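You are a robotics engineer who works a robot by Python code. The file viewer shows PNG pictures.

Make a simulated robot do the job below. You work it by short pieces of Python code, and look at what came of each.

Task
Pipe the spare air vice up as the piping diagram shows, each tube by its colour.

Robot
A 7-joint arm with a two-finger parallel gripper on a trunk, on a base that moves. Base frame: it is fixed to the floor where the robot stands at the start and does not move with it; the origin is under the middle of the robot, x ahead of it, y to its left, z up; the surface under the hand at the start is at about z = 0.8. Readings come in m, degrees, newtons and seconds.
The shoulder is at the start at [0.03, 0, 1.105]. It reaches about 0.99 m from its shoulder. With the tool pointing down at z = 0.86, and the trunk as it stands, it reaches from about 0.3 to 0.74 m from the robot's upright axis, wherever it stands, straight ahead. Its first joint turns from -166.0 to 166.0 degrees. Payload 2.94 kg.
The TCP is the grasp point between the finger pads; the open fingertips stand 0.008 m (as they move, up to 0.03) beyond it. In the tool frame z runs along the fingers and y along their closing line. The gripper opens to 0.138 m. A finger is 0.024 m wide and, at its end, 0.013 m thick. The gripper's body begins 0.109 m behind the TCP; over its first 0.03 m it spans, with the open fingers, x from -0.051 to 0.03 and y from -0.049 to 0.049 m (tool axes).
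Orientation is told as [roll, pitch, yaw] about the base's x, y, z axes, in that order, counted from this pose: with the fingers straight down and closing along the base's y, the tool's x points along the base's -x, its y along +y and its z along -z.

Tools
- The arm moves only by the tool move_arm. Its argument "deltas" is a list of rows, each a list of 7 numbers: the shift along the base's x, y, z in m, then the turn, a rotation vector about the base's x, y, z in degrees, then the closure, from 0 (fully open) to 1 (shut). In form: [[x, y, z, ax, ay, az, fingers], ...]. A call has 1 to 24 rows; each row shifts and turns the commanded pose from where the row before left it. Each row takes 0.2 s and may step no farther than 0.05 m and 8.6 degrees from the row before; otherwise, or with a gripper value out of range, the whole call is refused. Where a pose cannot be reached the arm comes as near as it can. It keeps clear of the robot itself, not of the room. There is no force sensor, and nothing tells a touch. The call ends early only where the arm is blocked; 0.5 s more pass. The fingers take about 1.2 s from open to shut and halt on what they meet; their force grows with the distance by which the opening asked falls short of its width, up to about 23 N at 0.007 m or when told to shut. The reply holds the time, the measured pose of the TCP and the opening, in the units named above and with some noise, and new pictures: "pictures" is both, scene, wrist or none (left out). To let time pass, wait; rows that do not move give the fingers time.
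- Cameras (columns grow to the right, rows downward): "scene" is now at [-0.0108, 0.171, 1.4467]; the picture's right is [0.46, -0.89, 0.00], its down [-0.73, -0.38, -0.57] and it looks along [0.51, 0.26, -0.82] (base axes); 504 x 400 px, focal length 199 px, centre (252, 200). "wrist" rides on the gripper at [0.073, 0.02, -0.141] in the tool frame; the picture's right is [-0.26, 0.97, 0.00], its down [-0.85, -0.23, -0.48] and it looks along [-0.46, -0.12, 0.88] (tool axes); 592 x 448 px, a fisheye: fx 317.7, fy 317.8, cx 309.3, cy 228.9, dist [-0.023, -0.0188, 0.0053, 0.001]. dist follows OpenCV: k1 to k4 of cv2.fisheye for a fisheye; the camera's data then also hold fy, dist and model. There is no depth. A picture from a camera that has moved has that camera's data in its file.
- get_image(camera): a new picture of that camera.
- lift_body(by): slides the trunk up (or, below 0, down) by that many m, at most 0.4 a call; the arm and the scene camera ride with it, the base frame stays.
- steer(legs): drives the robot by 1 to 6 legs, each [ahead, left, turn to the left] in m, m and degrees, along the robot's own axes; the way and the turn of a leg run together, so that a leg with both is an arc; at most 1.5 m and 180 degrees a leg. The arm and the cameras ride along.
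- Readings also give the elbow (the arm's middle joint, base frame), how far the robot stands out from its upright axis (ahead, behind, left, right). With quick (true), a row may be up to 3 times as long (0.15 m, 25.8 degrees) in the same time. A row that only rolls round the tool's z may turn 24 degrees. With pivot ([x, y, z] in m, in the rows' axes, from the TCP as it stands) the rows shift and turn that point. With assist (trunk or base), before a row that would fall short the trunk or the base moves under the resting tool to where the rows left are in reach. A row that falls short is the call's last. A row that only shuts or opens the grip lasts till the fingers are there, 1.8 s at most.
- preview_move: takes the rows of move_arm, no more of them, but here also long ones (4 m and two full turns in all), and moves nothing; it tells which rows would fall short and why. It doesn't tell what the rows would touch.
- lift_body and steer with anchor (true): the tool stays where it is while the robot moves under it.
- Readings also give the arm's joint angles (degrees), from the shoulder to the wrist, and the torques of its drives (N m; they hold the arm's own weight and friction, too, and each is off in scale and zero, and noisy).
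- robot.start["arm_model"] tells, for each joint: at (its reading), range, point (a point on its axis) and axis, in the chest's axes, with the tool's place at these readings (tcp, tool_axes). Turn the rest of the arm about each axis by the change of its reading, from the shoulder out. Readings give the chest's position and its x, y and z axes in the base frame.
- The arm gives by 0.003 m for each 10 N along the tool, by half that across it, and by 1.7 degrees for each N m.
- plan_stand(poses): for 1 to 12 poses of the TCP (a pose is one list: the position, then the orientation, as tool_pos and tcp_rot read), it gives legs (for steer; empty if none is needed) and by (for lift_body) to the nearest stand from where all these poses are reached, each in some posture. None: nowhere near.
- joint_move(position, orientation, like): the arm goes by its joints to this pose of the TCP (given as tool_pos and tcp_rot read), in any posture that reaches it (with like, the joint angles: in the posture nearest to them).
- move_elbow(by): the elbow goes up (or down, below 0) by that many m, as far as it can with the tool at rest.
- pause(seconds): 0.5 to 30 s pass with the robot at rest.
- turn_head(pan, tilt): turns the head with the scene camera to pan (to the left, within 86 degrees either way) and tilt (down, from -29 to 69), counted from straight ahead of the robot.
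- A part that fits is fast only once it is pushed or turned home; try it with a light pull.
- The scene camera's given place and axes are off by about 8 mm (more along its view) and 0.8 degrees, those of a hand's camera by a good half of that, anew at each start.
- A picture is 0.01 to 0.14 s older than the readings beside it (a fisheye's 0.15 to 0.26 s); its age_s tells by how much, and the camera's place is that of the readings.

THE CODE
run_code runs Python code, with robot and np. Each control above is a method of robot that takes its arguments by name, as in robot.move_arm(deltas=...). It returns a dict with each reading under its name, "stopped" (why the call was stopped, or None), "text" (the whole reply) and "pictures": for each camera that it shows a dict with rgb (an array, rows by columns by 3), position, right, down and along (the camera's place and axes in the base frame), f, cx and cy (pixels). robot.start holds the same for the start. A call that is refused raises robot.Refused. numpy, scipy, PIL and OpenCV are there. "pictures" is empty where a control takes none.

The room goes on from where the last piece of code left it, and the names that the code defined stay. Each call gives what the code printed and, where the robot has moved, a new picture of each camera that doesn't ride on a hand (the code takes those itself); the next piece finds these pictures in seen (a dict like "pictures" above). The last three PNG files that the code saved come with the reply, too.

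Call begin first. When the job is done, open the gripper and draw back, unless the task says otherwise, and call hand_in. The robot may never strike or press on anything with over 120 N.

Request:
begin()

```text
The code runs in /workdir/runs/start0.
time_s: 0.0
tool_pos: [0.412, 0.1292, 1.1372]
tcp_rot: [-0.1, 0.0, 0.0]
finger_gap: 0.1379
joint angles: [-22.9, 3.5, -4.5, 100.8, 0.3, 75.6, 18.3]
joint torques: [-0.41, -11.55, -1.19, -9.54, 0.08, -0.01, 0.03]
elbow: [0.0808, 0.0196, 1.4619]
trunk travel left (down, up): [-0.325, 0.129]
robot x, y, heading: [-0.0012, -0.0007, 0.1]
stands out: [0.464, 0.283, 0.283, 0.283]
chest position: [0.0001, 0.0001, 1.1045]
chest axes: [[1.0, 0.0, 0.0], [0.0, 1.0, 0.0], [0.0, 0.0, 1.0]]
head pan, tilt: [27.4, 55.1]
at 0 s; pictures: scene
```

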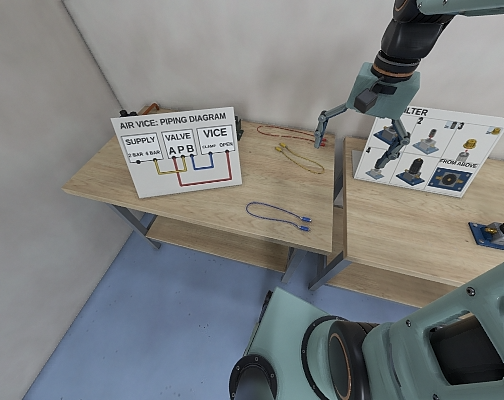

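```python
from PIL import Image
import cv2, json
print({k:(v if k!='pictures' else list(v.keys())) for k,v in robot.start.items()})
def save(p,name,scale=2,crop=None):
    a=p['rgb'] if isinstance(p,dict) else p
    im=Image.fromarray(np.asarray(a).astype(np.uint8))
    if crop: im=im.crop(crop)
    im=im.resize((int(im.width*scale),int(im.height*scale)),Image.LANCZOS)
    im.save(name)
r=robot.get_image(camera='wrist')
print(r['text'])
save(r['pictures']['wrist'],'w.png',2)
save(robot.start['pictures']['scene'],'s.png',5,(90,90,350,250))
```

```text
{'stopped': None, 'text': 'time_s: 0.0\ntool_pos: [0.412, 0.1292, 1.1372]\ntcp_rot: [-0.1, 0.0, 0.0]\nfinger_gap: 0.1379\njoint angles: [-22.9, 3.5, -4.5, 100.8, 0.3, 75.6, 18.3]\njoint torques: [-0.41, -11.55, -1.19, -9.54, 0.08, -0.01, 0.03]\nelbow: [0.0808, 0.0196, 1.4619]\ntrunk travel left (down, up): [-0.325, 0.129]\nrobot x, y, heading: [-0.0012, -0.0007, 0.1]\nstands out: [0.464, 0.283, 0.283, 0.283]\nchest position: [0.0001, 0.0001, 1.1045]\nchest axes: [[1.0, 0.0, 0.0], [0.0, 1.0, 0.0], [0.0, 0.0, 1.0]]\nhead pan, tilt: [27.4, 55.1]', 'time_s': 0.0, 'tool_pos': [0.412, 0.1292, 1.1372], 'tcp_rot': [-0.1, 0.0, 0.0], 'finger_gap': 0.1379, 'joint angles': [-22.9, 3.5, -4.5, 100.8, 0.3, 75.6, 18.3], 'joint torques': [-0.41, -11.55, -1.19, -9.54, 0.08, -0.01, 0.03], 'elbow': [0.0808, 0.0196, 1.4619], 'trunk travel left (down, up)': [-0.325, 0.129], 'robot x, y, heading': [-0.0012, -0.0007, 0.1], 'stands out': [0.464, 0.283, 0.283, 0.283], 'chest position': [0.0001, 0.0001, 1.1045], 'chest axes': [[1.0, 0.0, 0.0], [0.0, 1.0, 0.0], [0.0, 0.0, 1.0]], 'head pan, tilt': [27.4, 55.1], 'pictures': ['scene', 'wrist'], 'arm_model': {'at': [-22.89, 3.55, -4.53, 100.81, 0.27, 75.62, 18.29], 'range': [[-164.0, 164.0], [-84.0, 118.0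], [-147.0, 147.0], [2.0, 147.0], [-164.0, 164.0], [-115.0, 115.0], [-172.0, 172.0]], 'point': [[0.03, 0.0, -0.14], [0.03, 0.0, 0.0], [0.0362, 0.0026, 0.1078], [0.0829, 0.0194, 0.3572], [0.194, 0.0563, 0.3626], [0.4129, 0.1287, 0.3036], [0.4129, 0.1287, 0.2336]], 'axis': [[0.0, 0.0, -1.0], [-0.389, 0.9213, 0.0], [0.057, 0.0241, 0.9981], [-0.3152, 0.949, -0.0049], [0.9198, 0.3042, -0.2479], [-0.3141, 0.9494, -0.0004], [0.0006, -0.0002, -1.0]], 'slides': [False, False, False, False, False, False, False], 'tcp': [0.413, 0.1287, 0.0316], 'tool_axes': [[-1.0, -0.0002, -0.0006], [-0.0002, 1.0, -0.0002], [0.0006, -0.0002, -1.0]]}}
taken
at 0 s; pictures: w.png, s.png
```

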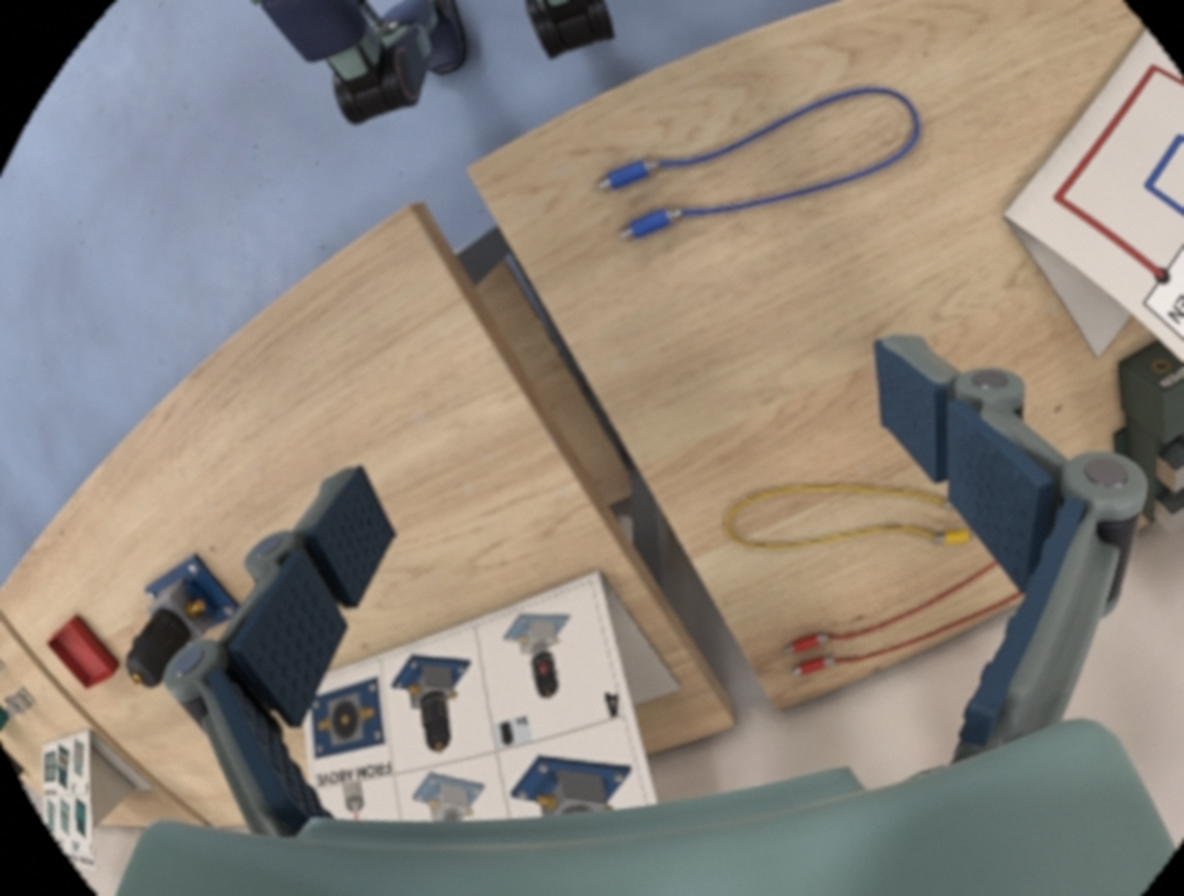

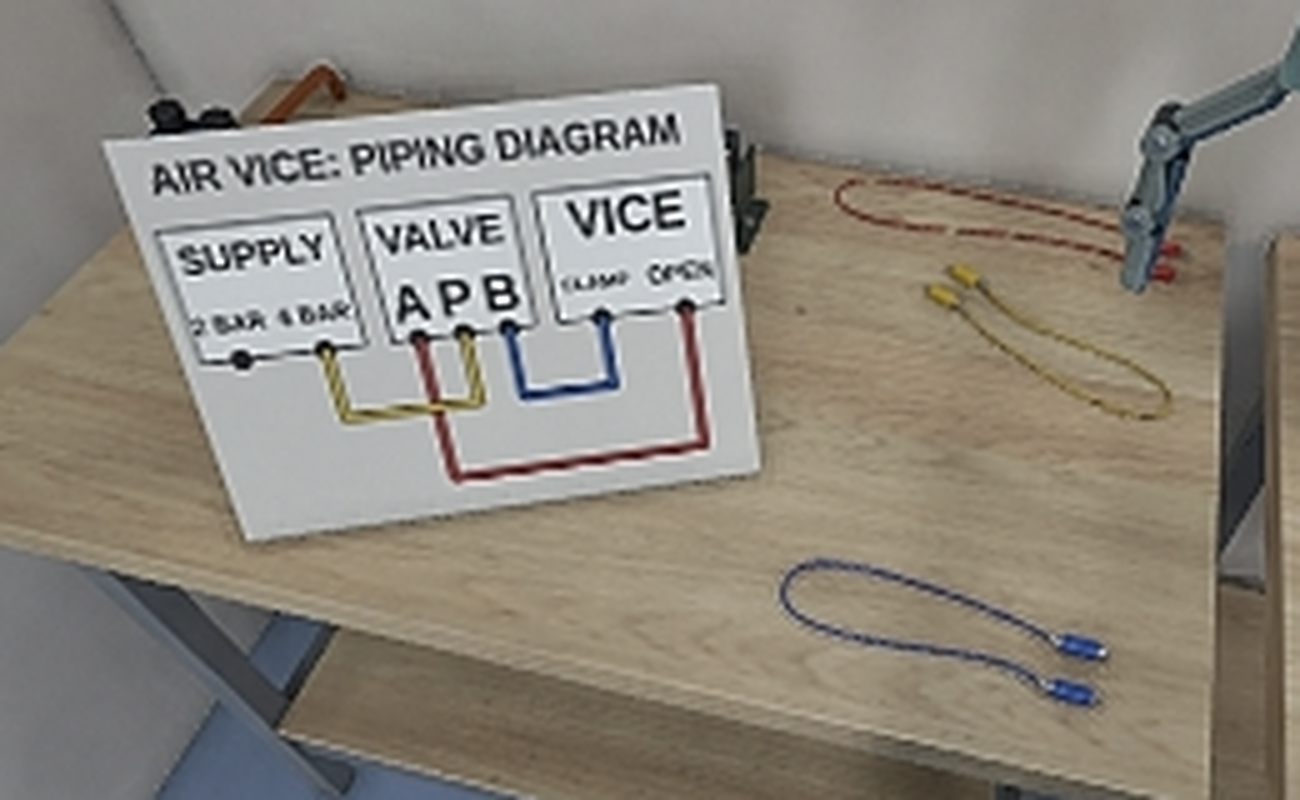

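```python
def ray(p,u,v):
    if p.get('dist') is not None and p.get('model','').startswith('fish'):
        K=np.array([[p['f'],0,p['cx']],[0,p.get('fy',p['f']),p['cy']],[0,0,1.]])
        xd=(u-p['cx'])/p['f']; yd=(v-p['cy'])/p.get('fy',p['f'])
        td=np.hypot(xd,yd); k=p['dist']; t=td
        for _ in range(20):
            t=td/(1+k[0]*t**2+k[1]*t**4+k[2]*t**6+k[3]*t**8)
        s=np.sin(t)/max(td,1e-9)
        c=np.array([xd*s,yd*s,np.cos(t)])
    else:
        c=np.array([(u-p['cx'])/p['f'],(v-p['cy'])/p['f'],1.]); c/=np.linalg.norm(c)
    d=c[0]*np.array(p['right'])+c[1]*np.array(p['down'])+c[2]*np.array(p['along'])
    return np.array(p['position'],float),d/np.linalg.norm(d)
def onz(p,u,v,z):
    o,d=ray(p,u,v); return o+d*(z-o[2])/d[2]
def proj(p,X):
    X=np.asarray(X,float)-np.array(p['position'])
    c=np.array([X@np.array(p['right']),X@np.array(p['down']),X@np.array(p['along'])])
    if p.get('dist') is not None and p.get('model','').startswith('fish'):
        r=np.hypot(c[0],c[1]); t=np.arctan2(r,c[2]); k=p['dist']
        td=t*(1+k[0]*t**2+k[1]*t**4+k[2]*t**6+k[3]*t**8)
        return np.array([p['cx']+p['f']*td*c[0]/max(r,1e-12),p['cy']+p.get('fy',p['f'])*td*c[1]/max(r,1e-12)])
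    return np.array([p['cx']+p['f']*c[0]/c[2],p['cy']+p['f']*c[1]/c[2]])
def tri(obs):
    A=np.zeros((3,3));b=np.zeros(3)
    for p,u,v in obs:
        o,d=ray(p,u,v);M=np.eye(3)-np.outer(d,d);A+=M;b+=M@o
    X=np.linalg.solve(A,b)
    return X,[np.round(proj(p,X)-[u,v],1) for p,u,v in obs]
np.set_printoptions(precision=4,suppress=True)
S0=robot.start['pictures']['scene'];W0=r['pictures']['wrist']
print({k:v for k,v in W0.items() if k!='rgb'})
print({k:v for k,v in S0.items() if k!='rgb'})
for n,(u,v) in dict(tFL=(63,187),tFR=(332,252),tBR=(335,135),tBL=(146,106),sgnL=(139,198),sgnR=(242,184),blue1=(306,219),blue2=(304,228),y1=(282,145),y2=(278,149),r1=(323,140),vice=(241,139)).items():
    print(n,onz(S0,u,v,0.8))
print(tri([(S0,332,252),(W0,234,85)]))
print(tri([(S0,306.5,219.5),(W0,324,112)]))
print(tri([(S0,304.5,228.5),(W0,313,87.5)]))
print(tri([(S0,242,184),(W0,503,107)]))
r1=robot.turn_head(pan=60,tilt=35);save(r1['pictures']['scene'],'a.png',2)
r2=robot.turn_head(pan=-40,tilt=35);save(r2['pictures']['scene'],'b.png',2)
```

```text
{'position': array([0.3405, 0.1472, 1.2777]), 'right': array([ 0.2607,  0.9654, -0.0007]), 'down': array([ 0.8489, -0.2288,  0.4764]), 'along': array([ 0.4597, -0.1247, -0.8792]), 'f': 317.7, 'cx': 309.3, 'cy': 228.9, 'fy': 317.8, 'dist': array([-0.023 , -0.0188,  0.0053,  0.001 ]), 'model': 'fisheye', 'age_s': 0.218}
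{'position': array([-0.0108,  0.171 ,  1.4467]), 'right': array([ 0.4605, -0.8877,  0.    ]), 'down': array([-0.7278, -0.3775, -0.5725]), 'along': array([ 0.5082,  0.2636, -0.8199]), 'f': 199.2, 'cx': 252.0, 'cy': 200.0, 'age_s': 0.041}
tFL [0.0874 1.1052 0.8   ]
tFR [0.3249 0.0433 0.8   ]
tBR [0.9469 0.1883 0.8   ]
tBL [0.7028 1.2463 0.8   ]
sgnL [0.1912 0.7834 0.8   ]
sgnR [0.4434 0.4538 0.8   ]
blue1 [0.406  0.1614 0.8   ]
blue2 [0.3671 0.1558 0.8   ]
y1 [0.7499 0.3998 0.8   ]
y2 [0.714  0.4057 0.8   ]
r1 [0.8797 0.2318 0.8   ]
vice [0.6972 0.6006 0.8   ]
(array([0.3256, 0.039 , 0.8   ]), [array([1.3, 0.4]), array([ 2.6, -1.1])])
(array([0.4054, 0.1556, 0.7987]), [array([0.9, 0.4]), array([ 2.3, -0.4])])
(array([0.3646, 0.1498, 0.8021]), [array([1. , 0.5]), array([ 2.6, -0.5])])
(array([0.4491, 0.4587, 0.7943]), [array([-0.3, -0.5]), array([-1.2, -0.5])])
at 4 s; pictures: scene, a.png, b.png
```

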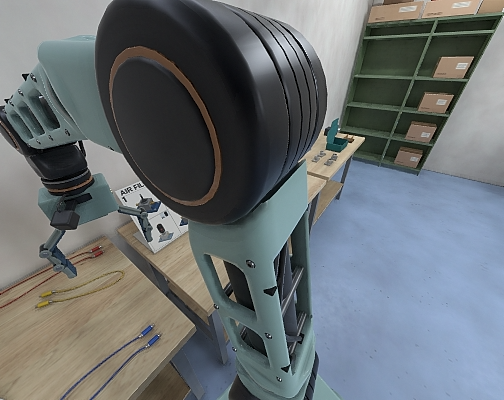

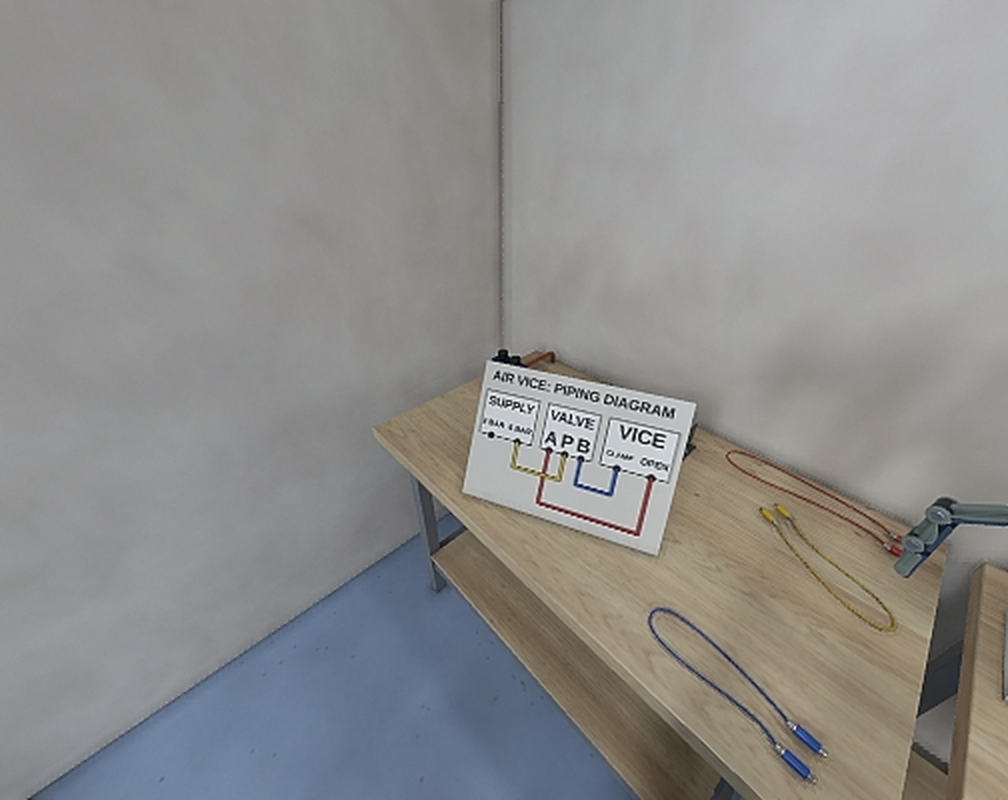

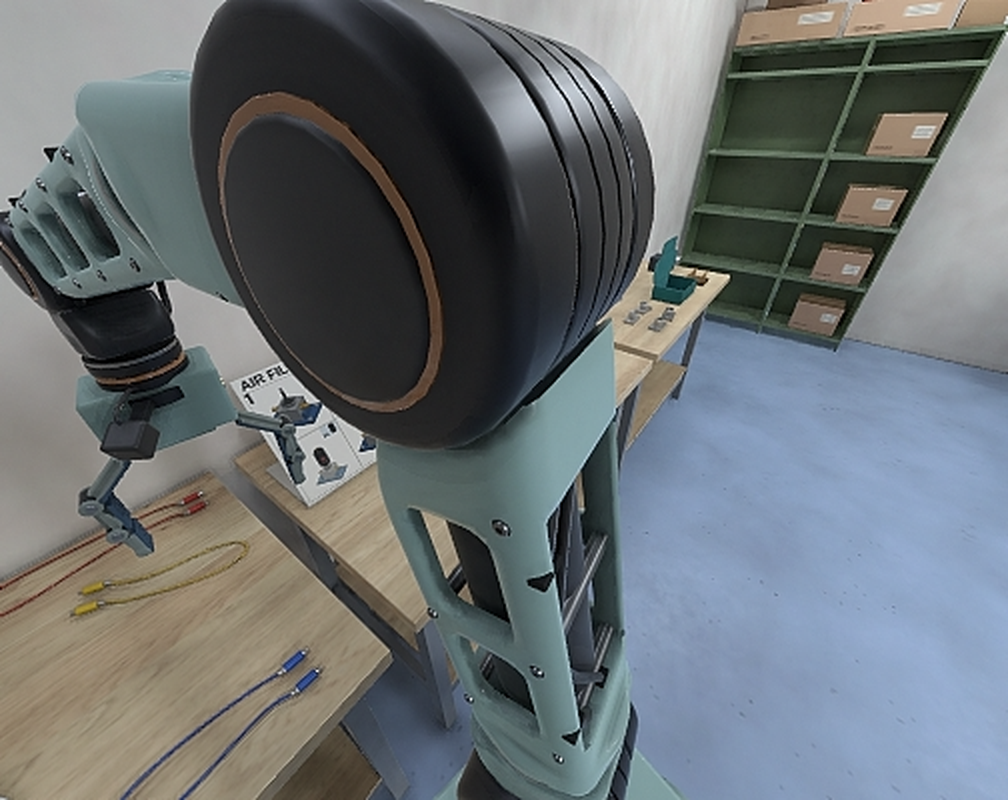

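```python
S1=r1['pictures']['scene']
print(S1['position'])
for u,v in [(0,398),(210,267)]: print('wall',onz(S1,u,v,0))
print('leg',onz(S1,218,295,0), onz(S0,158,248,0), onz(S0,287,281,0))
r3=robot.lift_body(by=0.12);print(r3['text'])
r3=robot.turn_head(pan=45,tilt=45);S3=r3['pictures']['scene'];save(S3,'a.png',3)
```

```text
[-0.0317  0.2187  1.4776]
wall [-1.0658  1.1211  0.    ]
wall [0.1949 1.3449 0.    ]
leg [0.1594 1.0727 0.    ] [0.1637 1.0644 0.    ] [0.3921 0.108  0.    ]
time_s: 5.6
tool_pos: [0.4141, 0.1286, 1.2551]
tcp_rot: [-0.1, 0.0, 0.0]
finger_gap: 0.1379
joint angles: [-21.7, 3.5, -3.4, 100.7, 0.2, 75.8, 18.3]
joint torques: [-0.74, -12.09, -1.31, -9.99, 0.07, 0.06, 0.04]
elbow: [0.0837, 0.0227, 1.5783]
trunk travel left (down, up): [-0.445, 0.009]
robot x, y, heading: [-0.0012, -0.0007, 0.1]
stands out: [0.464, 0.283, 0.283, 0.283]
chest position: [0.0004, 0.0011, 1.2228]
chest axes: [[1.0, 0.0, 0.0], [0.0, 1.0, -0.0001], [0.0, 0.0001, 1.0]]
head pan, tilt: [-40.0, 35.0]
at 8 s; pictures: scene, a.png
```

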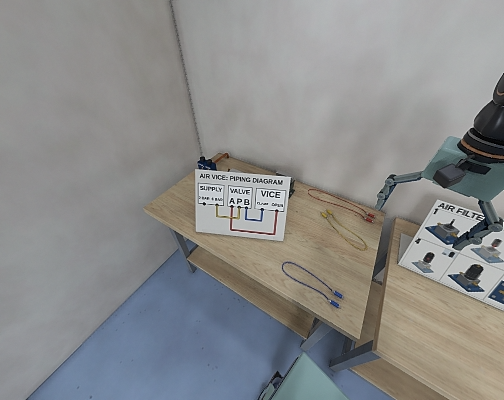

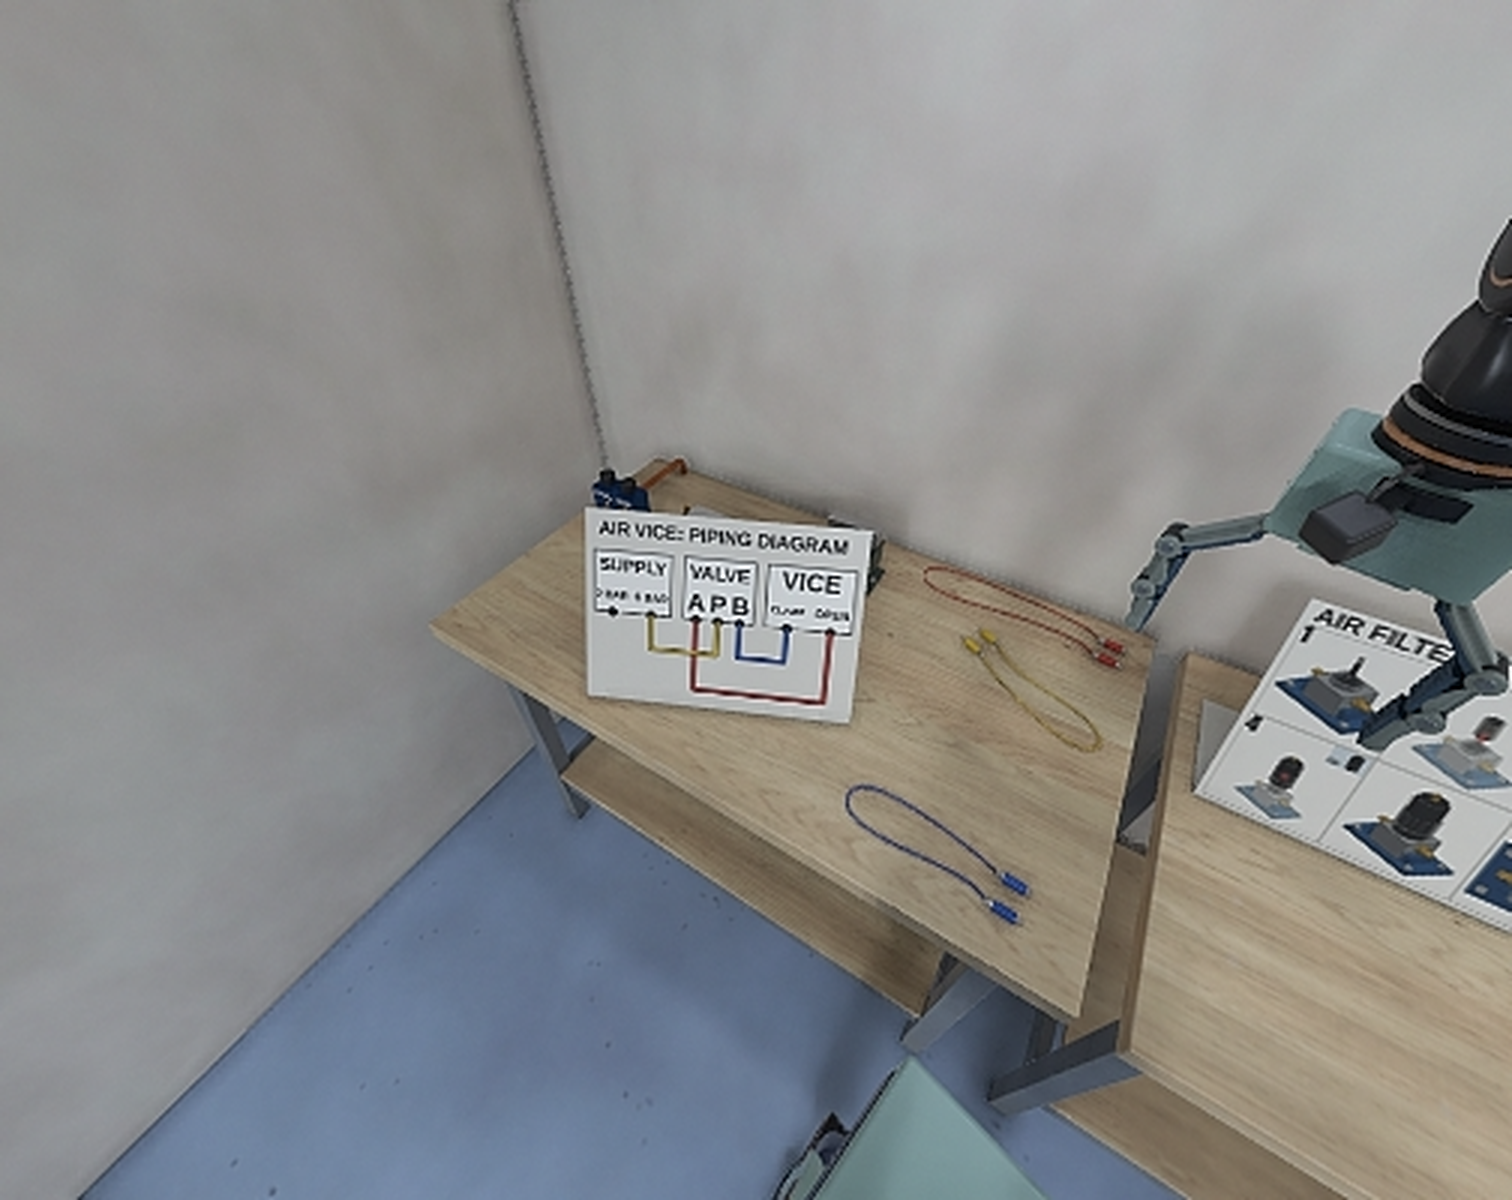

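```python
print(tri([(S0,110.8,118),(S1,243,180),(S3,195,169)]))
print(tri([(S0,233.5,107),(S1,348.5,202),(S3,291,177)]))
print(tri([(S0,139,198),(S1,231.5,246.5),(S3,195.5,231.5)]))
print(tri([(S0,242,184),(S1,329.5,277.5),(S3,283,240.5)]))
print('legs',onz(S3,193,272,0),onz(S3,302,349,0),onz(S3,333,371,0))
print('corner base',tri([(S0,276,287),(S3,303,353)]))
print('shelf',tri([(S0,146,236),(S3,187,259)]))
for u,v in [(143,209),(361,338),(386,213),(220,152)]: print(onz(S3,u,v,.8))
```

```text
(array([0.3238, 0.9073, 1.0391]), [array([-1.3, -0.2]), array([0.8, 0.8]), array([-0.2, -0.5])])
(array([0.5912, 0.5642, 1.035 ]), [array([-0.7, -0.6]), array([0.4, 1.1]), array([ 0.1, -0.4])])
(array([0.2001, 0.81  , 0.7734]), [array([-0.2, -0.2]), array([-0.1,  0.4]), array([ 0.1, -0.2])])
(array([0.4753, 0.4753, 0.7581]), [array([-0.3, -0.6]), array([-0.4,  1. ]), array([ 0.4, -0.2])])
legs [0.1623 1.0646 0.    ] [0.37   0.1313 0.    ] [ 0.4128 -0.0635  0.    ]
corner base (array([0.0834, 0.1705, 1.097 ]), [array([ 2.1, -8.5]), array([-3.3,  7.4])])
shelf (array([0.1679, 1.0843, 0.1839]), [array([-0.2,  0.2]), array([ 0.2, -0.1])])
[0.0778 1.1092 0.8   ]
[0.3346 0.0455 0.8   ]
[0.9584 0.1889 0.8   ]
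[0.7183 1.2633 0.8   ]
at 8 s; pictures: none, as the robot has not moved
```

```python
r=robot.steer(legs=[[-0.04,0,0],[0,0,13.0],[0,0.55,0]]);print(r['text'])
r=robot.turn_head(pan=10,tilt=50);S4=r['pictures']['scene'];save(S4,'a.png',3)
W1=robot.get_image(camera='wrist')['pictures']['wrist'];save(W1,'w.png',2)
```

```text
time_s: 14.2
tool_pos: [0.2062, 0.7636, 1.2552]
tcp_rot: [-0.1, 0.1, 13.2]
finger_gap: 0.1379
joint angles: [-21.8, 3.5, -3.3, 100.6, 0.2, 75.8, 18.4]
joint torques: [-0.4, -11.73, -1.32, -9.61, 0.12, -0.05, 0.0]
elbow: [-0.0887, 0.5824, 1.5822]
trunk travel left (down, up): [-0.444, 0.01]
robot x, y, heading: [-0.1656, 0.55, 13.2]
stands out: [0.464, 0.283, 0.299, 0.283]
chest position: [-0.166, 0.5456, 1.2238]
chest axes: [[0.9738, 0.2274, 0.0], [-0.2274, 0.9738, -0.0004], [-0.0001, 0.0003, 1.0]]
head pan, tilt: [45.0, 45.0]
at 16 s; pictures: scene, a.png, w.png
```

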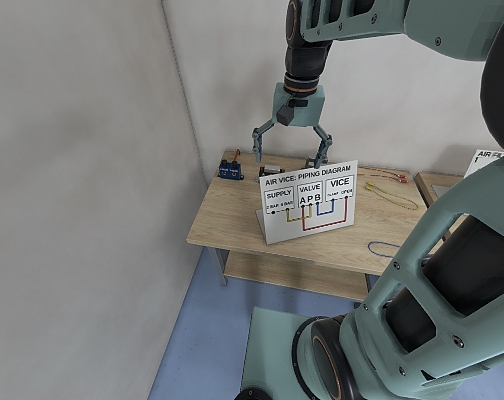

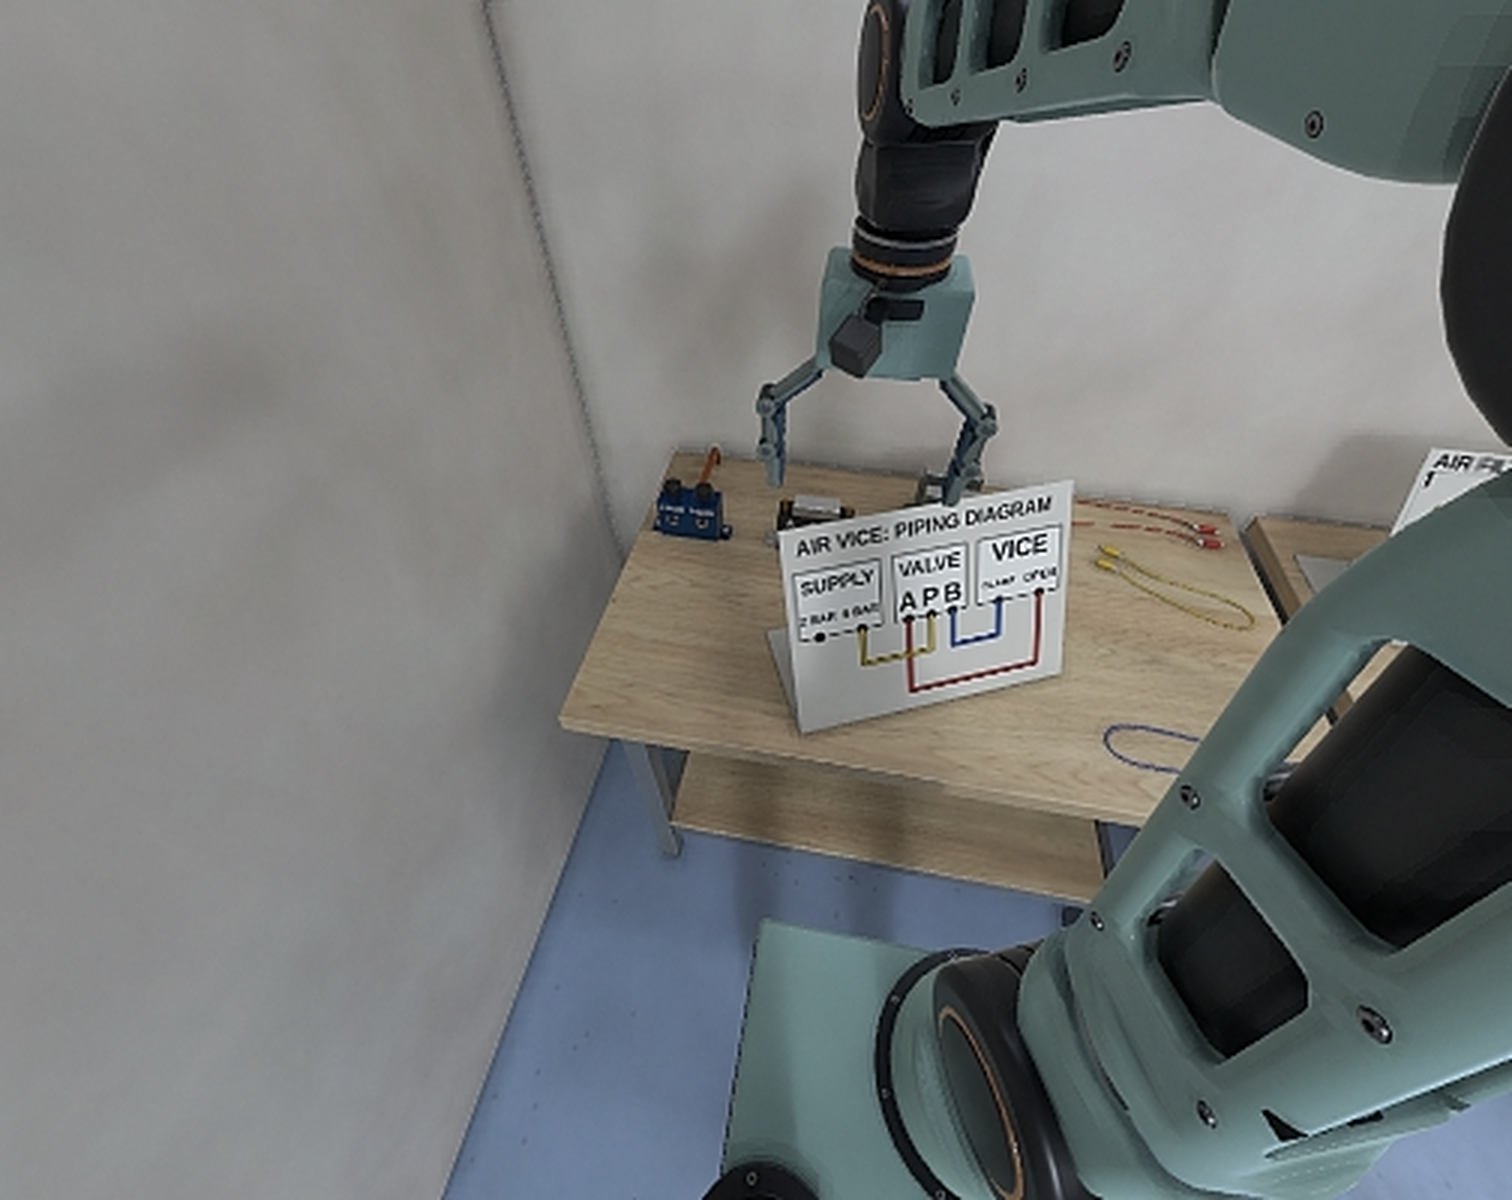

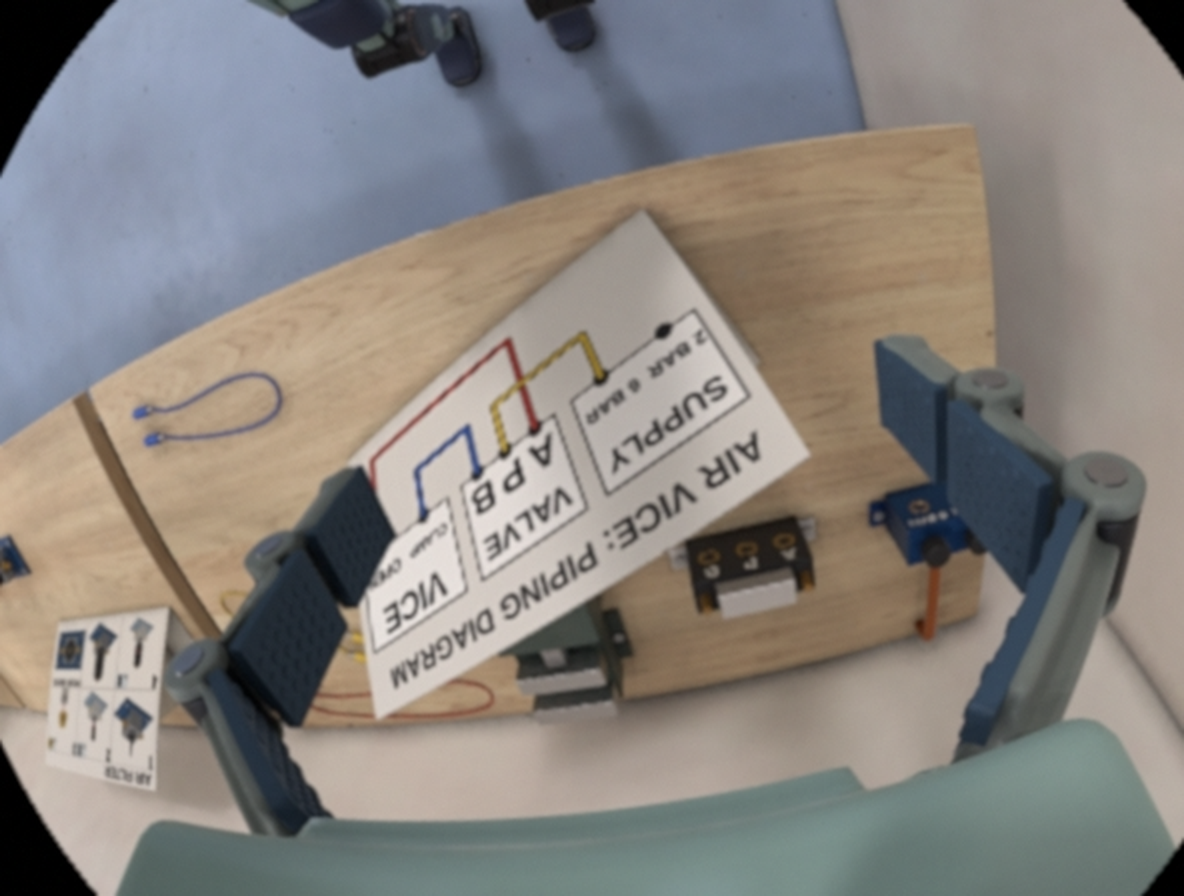

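```python
from scipy.spatial.transform import Rotation as Rot
R0=np.diag([-1.,1,-1])
TH=np.radians(13.0)
RT=Rot.from_euler('z',TH).as_matrix()   # table -> base
def B(x,y=None,z=None):
    v=np.array(x if y is None else [x,y,z],float); return RT@v
def T(X): return RT.T@np.asarray(X,float)
def Rof(rpy): return Rot.from_euler('xyz',rpy,degrees=True).as_matrix()@R0
def rpyof(R): return Rot.from_matrix(R@R0.T).as_euler('xyz',degrees=True)
def RTt(roll=0,pitch=0,yaw=0): return RT@Rof([roll,pitch,yaw])
st={'last':r,'grip':0.0}
def upd(r):
    if 'tool_pos' in r: st['last']=r
    return r
def cur(): 
    l=st['last']; return np.array(l['tool_pos']),Rof(l['tcp_rot'])
def rows_to(p0,Ra,p1,Rb,g,step=0.04,astep=7.5):
    dp=p1-p0; rv=Rot.from_matrix(Rb@Ra.T).as_rotvec(degrees=True)
    n=max(1,int(np.ceil(np.linalg.norm(dp)/step)),int(np.ceil(np.linalg.norm(rv)/astep)))
    return [list(dp/n)+list(rv/n)+[g] for _ in range(n)]
def brief(r):
    p=np.array(r['tool_pos']);R=Rof(r['tcp_rot'])
    print('T pos',T(p),'rpyT',np.round(rpyof(RT.T@R),1),'gap',r['finger_gap'],'stop',r['stopped'],'J',r['joint angles'])
def go(p=None,R=None,g=None,step=0.04,astep=7.5,pics='none',show=True,**kw):
    p0,Ra=cur()
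    p=p0 if p is None else np.asarray(p,float); R=Ra if R is None else R
    if g is None: g=st['grip']
    st['grip']=g
    rows=rows_to(p0,Ra,p,R,g,step,astep)
    while rows:
        r=upd(robot.move_arm(deltas=[[float(a) for a in w] for w in rows[:24]],pictures=pics,**kw)); rows=rows[24:]
        if r['stopped']: print(r['text']);break
    if show: brief(r)
    return r
def prev(p,R):
    p0,Ra=cur()
    rv=Rot.from_matrix(R@Ra.T).as_rotvec(degrees=True)
    return robot.preview_move(deltas=[[float(a) for a in list(np.array(p)-p0)+list(rv)+[st['grip']]]])['text']
def wrist(name='w.png',scale=2,crop=None,wait=True):
    import time
    if wait: time.sleep(0.35)
    p=robot.get_image(camera='wrist')['pictures']['wrist']
    if name: save(p,name,scale,crop)
    return p
for n,(u,v) in dict(tFL=(187,239),tBL=(225,150),tBR=(410,171),sL=(267,244),sR=(353,224),sLb=(256,210),supR=(243,179),supL=(218,176)).items(): print(n,T(onz(S4,u,v,.8)))
print(T(tri([(S4,259.5,177.5),(W1,405,227)])[0]),T(tri([(S4,357.5,160),(W1,189,359)])[0]))
print(T(tri([(S4,234,174),(W1,460,253)])[0]))
print(T(cur()[0]))
print(prev(B(0.62,0.70,1.25),RTt()))
```

```text
tFL [0.3322 1.0709 0.8   ]
tBL [0.9809 1.0768 0.8   ]
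tBR [ 0.9766 -0.0253  0.8   ]
sL [0.3703 0.7256 0.8   ]
sR [0.541  0.3497 0.8   ]
sLb [0.5412 0.8018 0.8   ]
supR [0.741  0.9084 0.8   ]
supL [0.7396 1.0518 0.8   ]
[0.5161 0.7883 1.0427] [0.6392 0.4239 1.0885]
[0.7688 0.9676 0.8045]
[0.3726 0.6973 1.2553]
every row is in reach
at 16 s; pictures: scene
```

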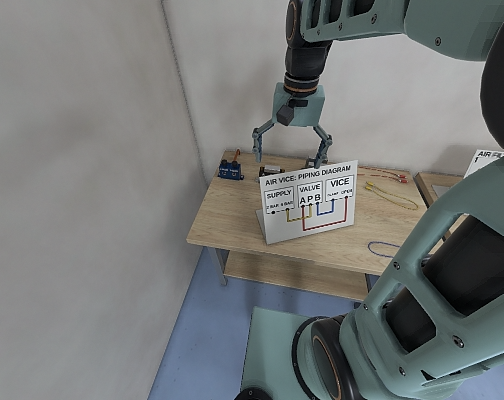

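```python
go(B(0.64,0.70,1.25),RTt(0,0,0))
W2=wrist('w.png',2)
```

```text
T pos [0.6249 0.7002 1.2504] rpyT [0.  0.  0.2] gap 0.1379 stop None J [-12.0, 61.0, -3.4, 9.0, 3.2, 109.9, 11.4]
at 18 s; pictures: scene, w.png
```

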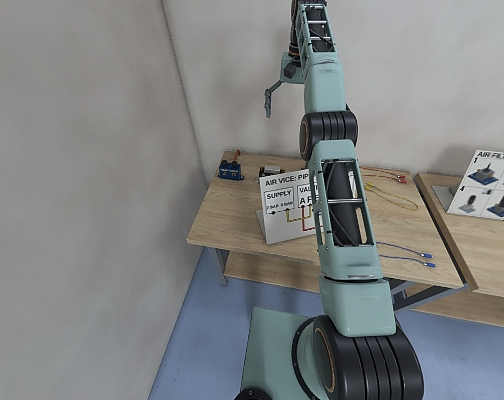

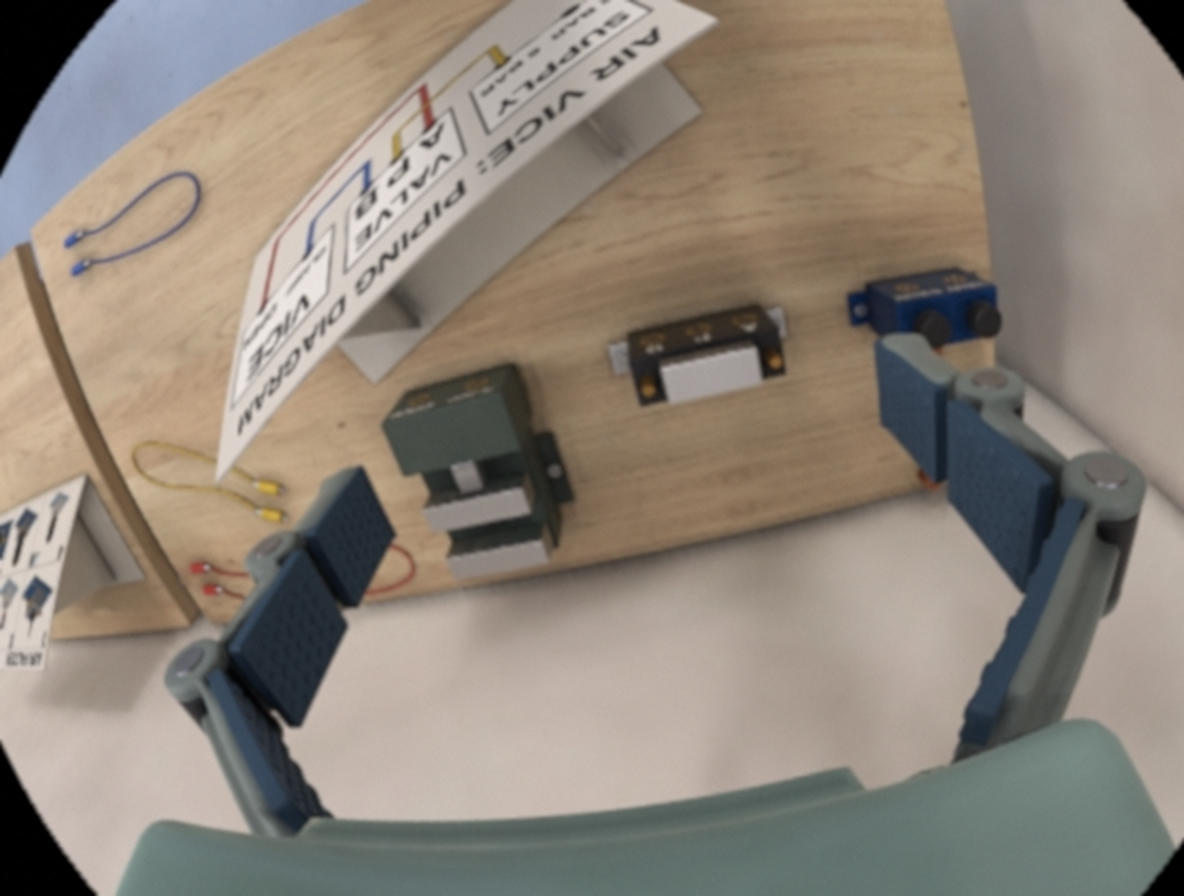

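```python
def tri2(*o):
    X,e=tri([(p,u/2-.25,v/2-.25) for p,u,v in o]); return T(X),e
print('A',tri2((W1,785,541),(W2,746,319)))
print('P',tri2((W1,747,550),(W2,699,329)))
print('B',tri2((W1,709,558),(W2,653,338)))
print('6',tri2((W1,920,506),(W2,905,287)))
print('sTL',tri2((W1,810,453),(W2,718,19)))
print('sTR',tri2((W1,378,717),(W2,218,480)))
print('vice bolt',tri2((W1,619,638),(W2,555,470)))
print('sup bolt',tri2((W1,877,518),(W2,860,310)))
print('blue',tri2((W1,153,439),(W2,81,268)))
for n,(u,v) in dict(sbL=(703,111),sbR=(375,382),sfR=(255,257),viceFL=(517,365),y1=(268,487),y2=(272,515),r1=(202,568),r2=(213,590),tBR=(205,622),tFR=(32,232)).items(): print(n,T(onz(W2,u/2,v/2,.8)))
print('sfL',T(onz(W1,643/2,210/2,.8)))
save(W2,'w.png',5,(170,130,300,300))
```

```text
A (array([0.7291, 0.7878, 0.855 ]), [array([ 0.1, -0. ]), array([-0.2,  0. ])])
P (array([0.7278, 0.745 , 0.8563]), [array([ 0., -0.]), array([-0.,  0.])])
B (array([0.7253, 0.7034, 0.8581]), [array([ 0.1, -0. ]), array([-0.2,  0. ])])
6 (array([0.7318, 0.9472, 0.8515]), [array([-0.7,  0. ]), array([ 0.8, -0.1])])
sTL (array([0.4997, 0.7839, 1.0682]), [array([ 0.4, -0.1]), array([-0.5,  0.1])])
sTR (array([0.6671, 0.3993, 1.0694]), [array([ 0., -0.]), array([-0.1,  0. ])])
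vice bolt (array([0.8475, 0.5708, 0.8241]), [array([ 0.2, -0.1]), array([-0.2,  0.1])])
sup bolt (array([0.7549, 0.9052, 0.8235]), [array([ 0.2, -0. ]), array([-0.3,  0. ])])
blue (array([0.4237, 0.0569, 0.8079]), [array([ 0.1, -0.1]), array([-0.1,  0. ])])
sbL [0.5412 0.8012 0.8   ]
sbR [0.7094 0.4109 0.8   ]
sfR [0.5328 0.3287 0.8   ]
viceFL [0.7359 0.5648 0.8   ]
y1 [0.7912 0.2071 0.8   ]
y2 [0.8294 0.1895 0.8   ]
r1 [0.8825 0.0031 0.8   ]
r2 [ 0.923  -0.0041  0.8   ]
tBR [ 0.979  -0.0728  0.8   ]
tFR [ 0.3249 -0.0372  0.8   ]
sfL [0.3681 0.723  0.8   ]
at 18 s; pictures: w.png
```

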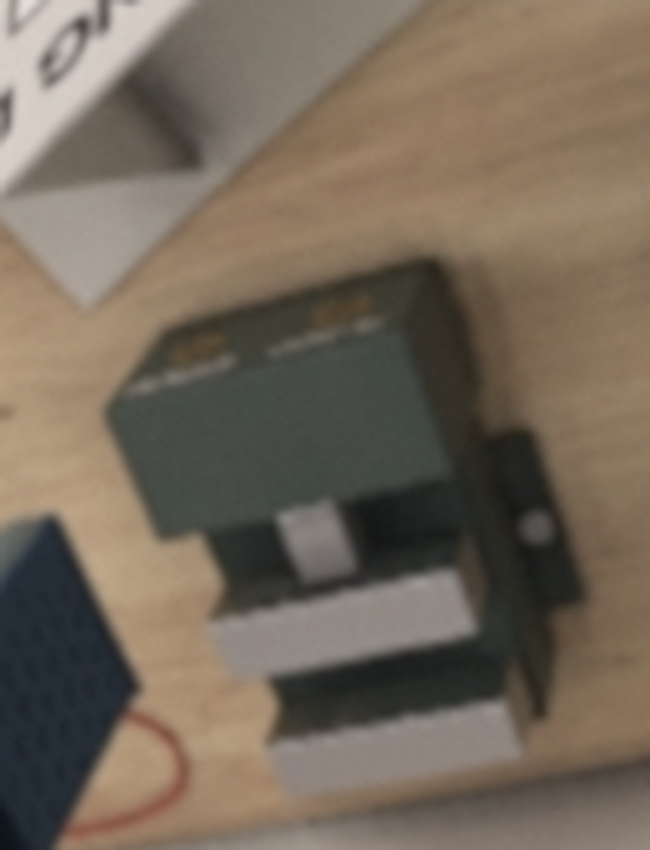

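```python
import time
go(B(0.56,0.66,1.25),RTt(0,0,0))
go(B(0.56,0.66,1.25),RTt(0,0,80))
W3=wrist('a.png',2)
go(B(0.56,0.66,1.25),RTt(0,0,165))
W4=wrist('w.png',2)
```

```text
T pos [0.5617 0.6596 1.2497] rpyT [ 0.2 -0.6 -0.4] gap 0.1379 stop None J [-12.4, 32.9, -6.1, 60.9, 3.4, 85.7, 7.6]
T pos [0.559  0.6609 1.2499] rpyT [-0.4  0.1 80.5] gap 0.1379 stop None J [-4.2, 32.9, 9.1, 61.1, -5.3, 86.1, -68.2]
T pos [0.5591 0.6596 1.2498] rpyT [  0.    0.1 164.8] gap 0.1379 stop None J [4.8, 34.5, 25.1, 60.8, -14.0, 87.2, -147.6]
at 25 s; pictures: scene, a.png, w.png
```

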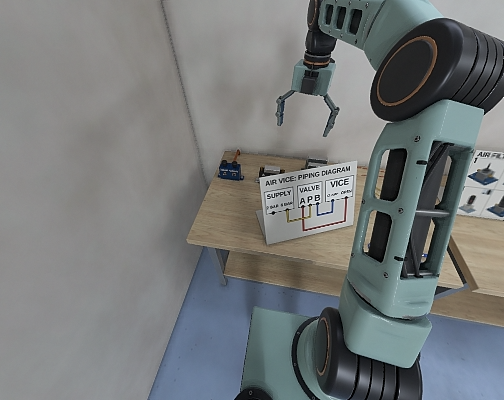

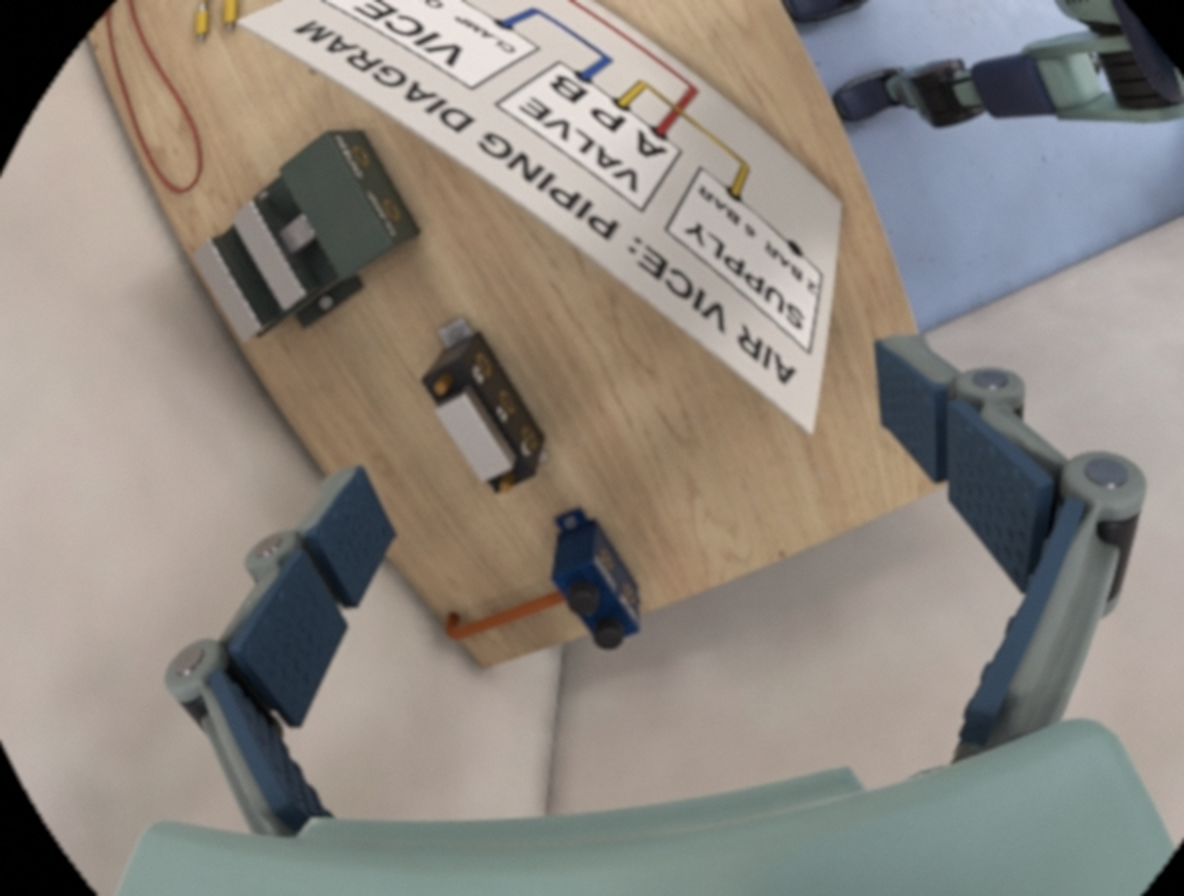

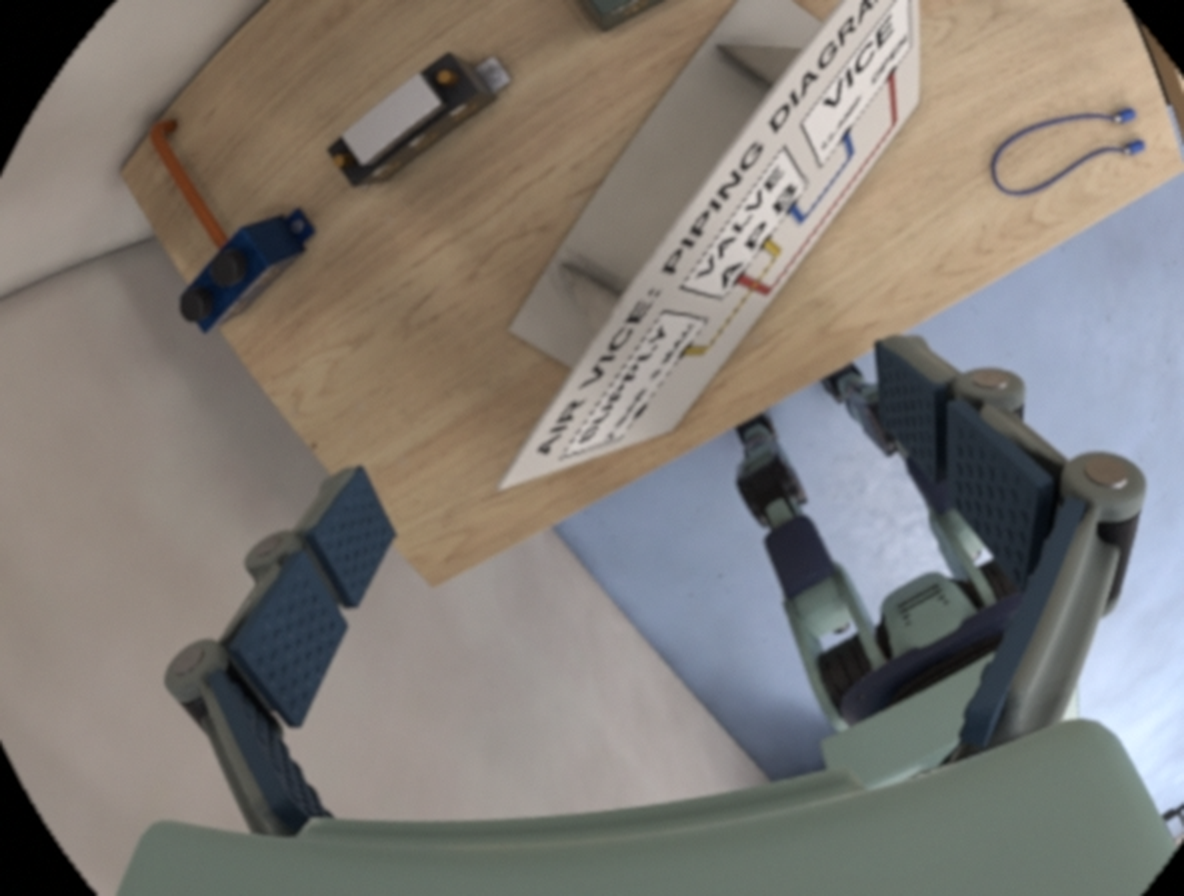

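```python
print('plate corner',tri2((W4,825,742),(S4,510,613)))
print('knee',tri2((W4,800,550),(W3,1020,85)))
print('toe',tri2((W4,755,430),(W3,850,100)))
print('CLAMP',tri2((W2,478,381),(W3,391,212)))
print('OPEN',tri2((W2,418,397),(W3,361,155)))
print('sTL',tri2((W1,810,453),(W2,718,19),(W3,812,432),(W4,499,488)))
print('sTR',tri2((W1,378,717),(W2,218,480),(W3,240,21)))
print('sbL',tri2((W2,703,111),(W4,510,329)))
print('ribL',tri2((W2,627,158),(W4,560,264)))
print('ribR',tri2((W2,420,326),(W4,718,46)))
print('sfL',tri2((W1,643,210),(W3,842,204),(W4,672,430)))
print('vice top FL',tri2((W2,500,391),(W3,381,260)))
print('vice top FR',tri2((W2,383,424),(W3,325,132)))
print('tFL',tri2((W1,975,124),(W4,434,586)))
print('tBL',tri2((W3,484,668),(W4,121,174)))
print('A',tri2((W1,785,541),(W2,746,319),(W3,529,439)))
print(st['last']['text'])
```

```text
plate corner (array([0.0752, 0.7187, 1.0291]), [array([-5.7,  2.2]), array([4.8, 1.7])])
knee (array([-0.051 ,  0.6767,  0.5767]), [array([-0.4,  0.6]), array([-0.6, -0.7])])
toe (array([0.3098, 0.6347, 0.8005]), [array([ 3.4, -2.4]), array([2.3, 4. ])])
CLAMP (array([0.7089, 0.5555, 0.9073]), [array([0. , 1.3]), array([ 1.3, -0.4])])
OPEN (array([0.7053, 0.5023, 0.9155]), [array([0. , 1.5]), array([ 1.6, -0.5])])
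sTL (array([0.4965, 0.7822, 1.071 ]), [array([-0.7, -0.9]), array([-2.7, -3. ]), array([-2. ,  2.8]), array([-0.8, -0.8])])
sTR (array([0.6689, 0.4061, 1.0731]), [array([3.1, 2. ]), array([2.4, 1.5]), array([ 3.7, -8.2])])
sbL (array([0.5386, 0.7924, 0.8438]), [array([-1.9, -1.4]), array([-2. , -0.6])])
ribL (array([0.5649, 0.7208, 0.8445]), [array([-1.3, -0.9]), array([-1.5, -0.5])])
ribR (array([0.662 , 0.502 , 0.8437]), [array([1.6, 1.2]), array([2. , 1.1])])
sfL (array([0.3636, 0.7179, 0.8214]), [array([-2.7, -0.2]), array([0.6, 1.4]), array([-1.2, -0.2])])
vice top FL (array([0.7053, 0.5878, 0.969 ]), [array([-0.2,  4.1]), array([ 4.1, -1.1])])
vice top FR (array([0.7106, 0.4756, 0.9442]), [array([-0.,  2.]), array([ 2.1, -0.7])])
tFL (array([0.3325, 1.051 , 0.8397]), [array([-2.5, -0.5]), array([-1.8,  1. ])])
tBL (array([0.9463, 1.0689, 0.8354]), [array([-0.7, -0.8]), array([-0.7,  1.1])])
A (array([0.7171, 0.7875, 0.875 ]), [array([1.4, 1.1]), array([ 0.4, -3.3]), array([-2.5, -1.5])])
time_s: 24.7
tool_pos: [0.3964, 0.7685, 1.2498]
tcp_rot: [0.0, 0.1, 177.8]
finger_gap: 0.1379
joint angles: [4.8, 34.5, 25.1, 60.8, -14.0, 87.2, -147.6]
joint torques: [-0.2, -19.51, 0.92, -9.3, 0.01, -0.01, 0.04]
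elbow: [0.0884, 0.6011, 1.5069]
joints allow a turn about the tool's z of: [340.0, -30.0]
trunk travel left (down, up): [-0.446, 0.007]
robot x, y, heading: [-0.1656, 0.5498, 13.2]
stands out: [0.687, 0.283, 0.283, 0.283]
chest position: [-0.1654, 0.5456, 1.2253]
chest axes: [[0.9738, 0.2274, 0.0], [-0.2274, 0.9738, 0.0], [0.0, 0.0, 1.0]]
head pan, tilt: [10.1, 50.0]
at 25 s; pictures: none, as the robot has not moved
```

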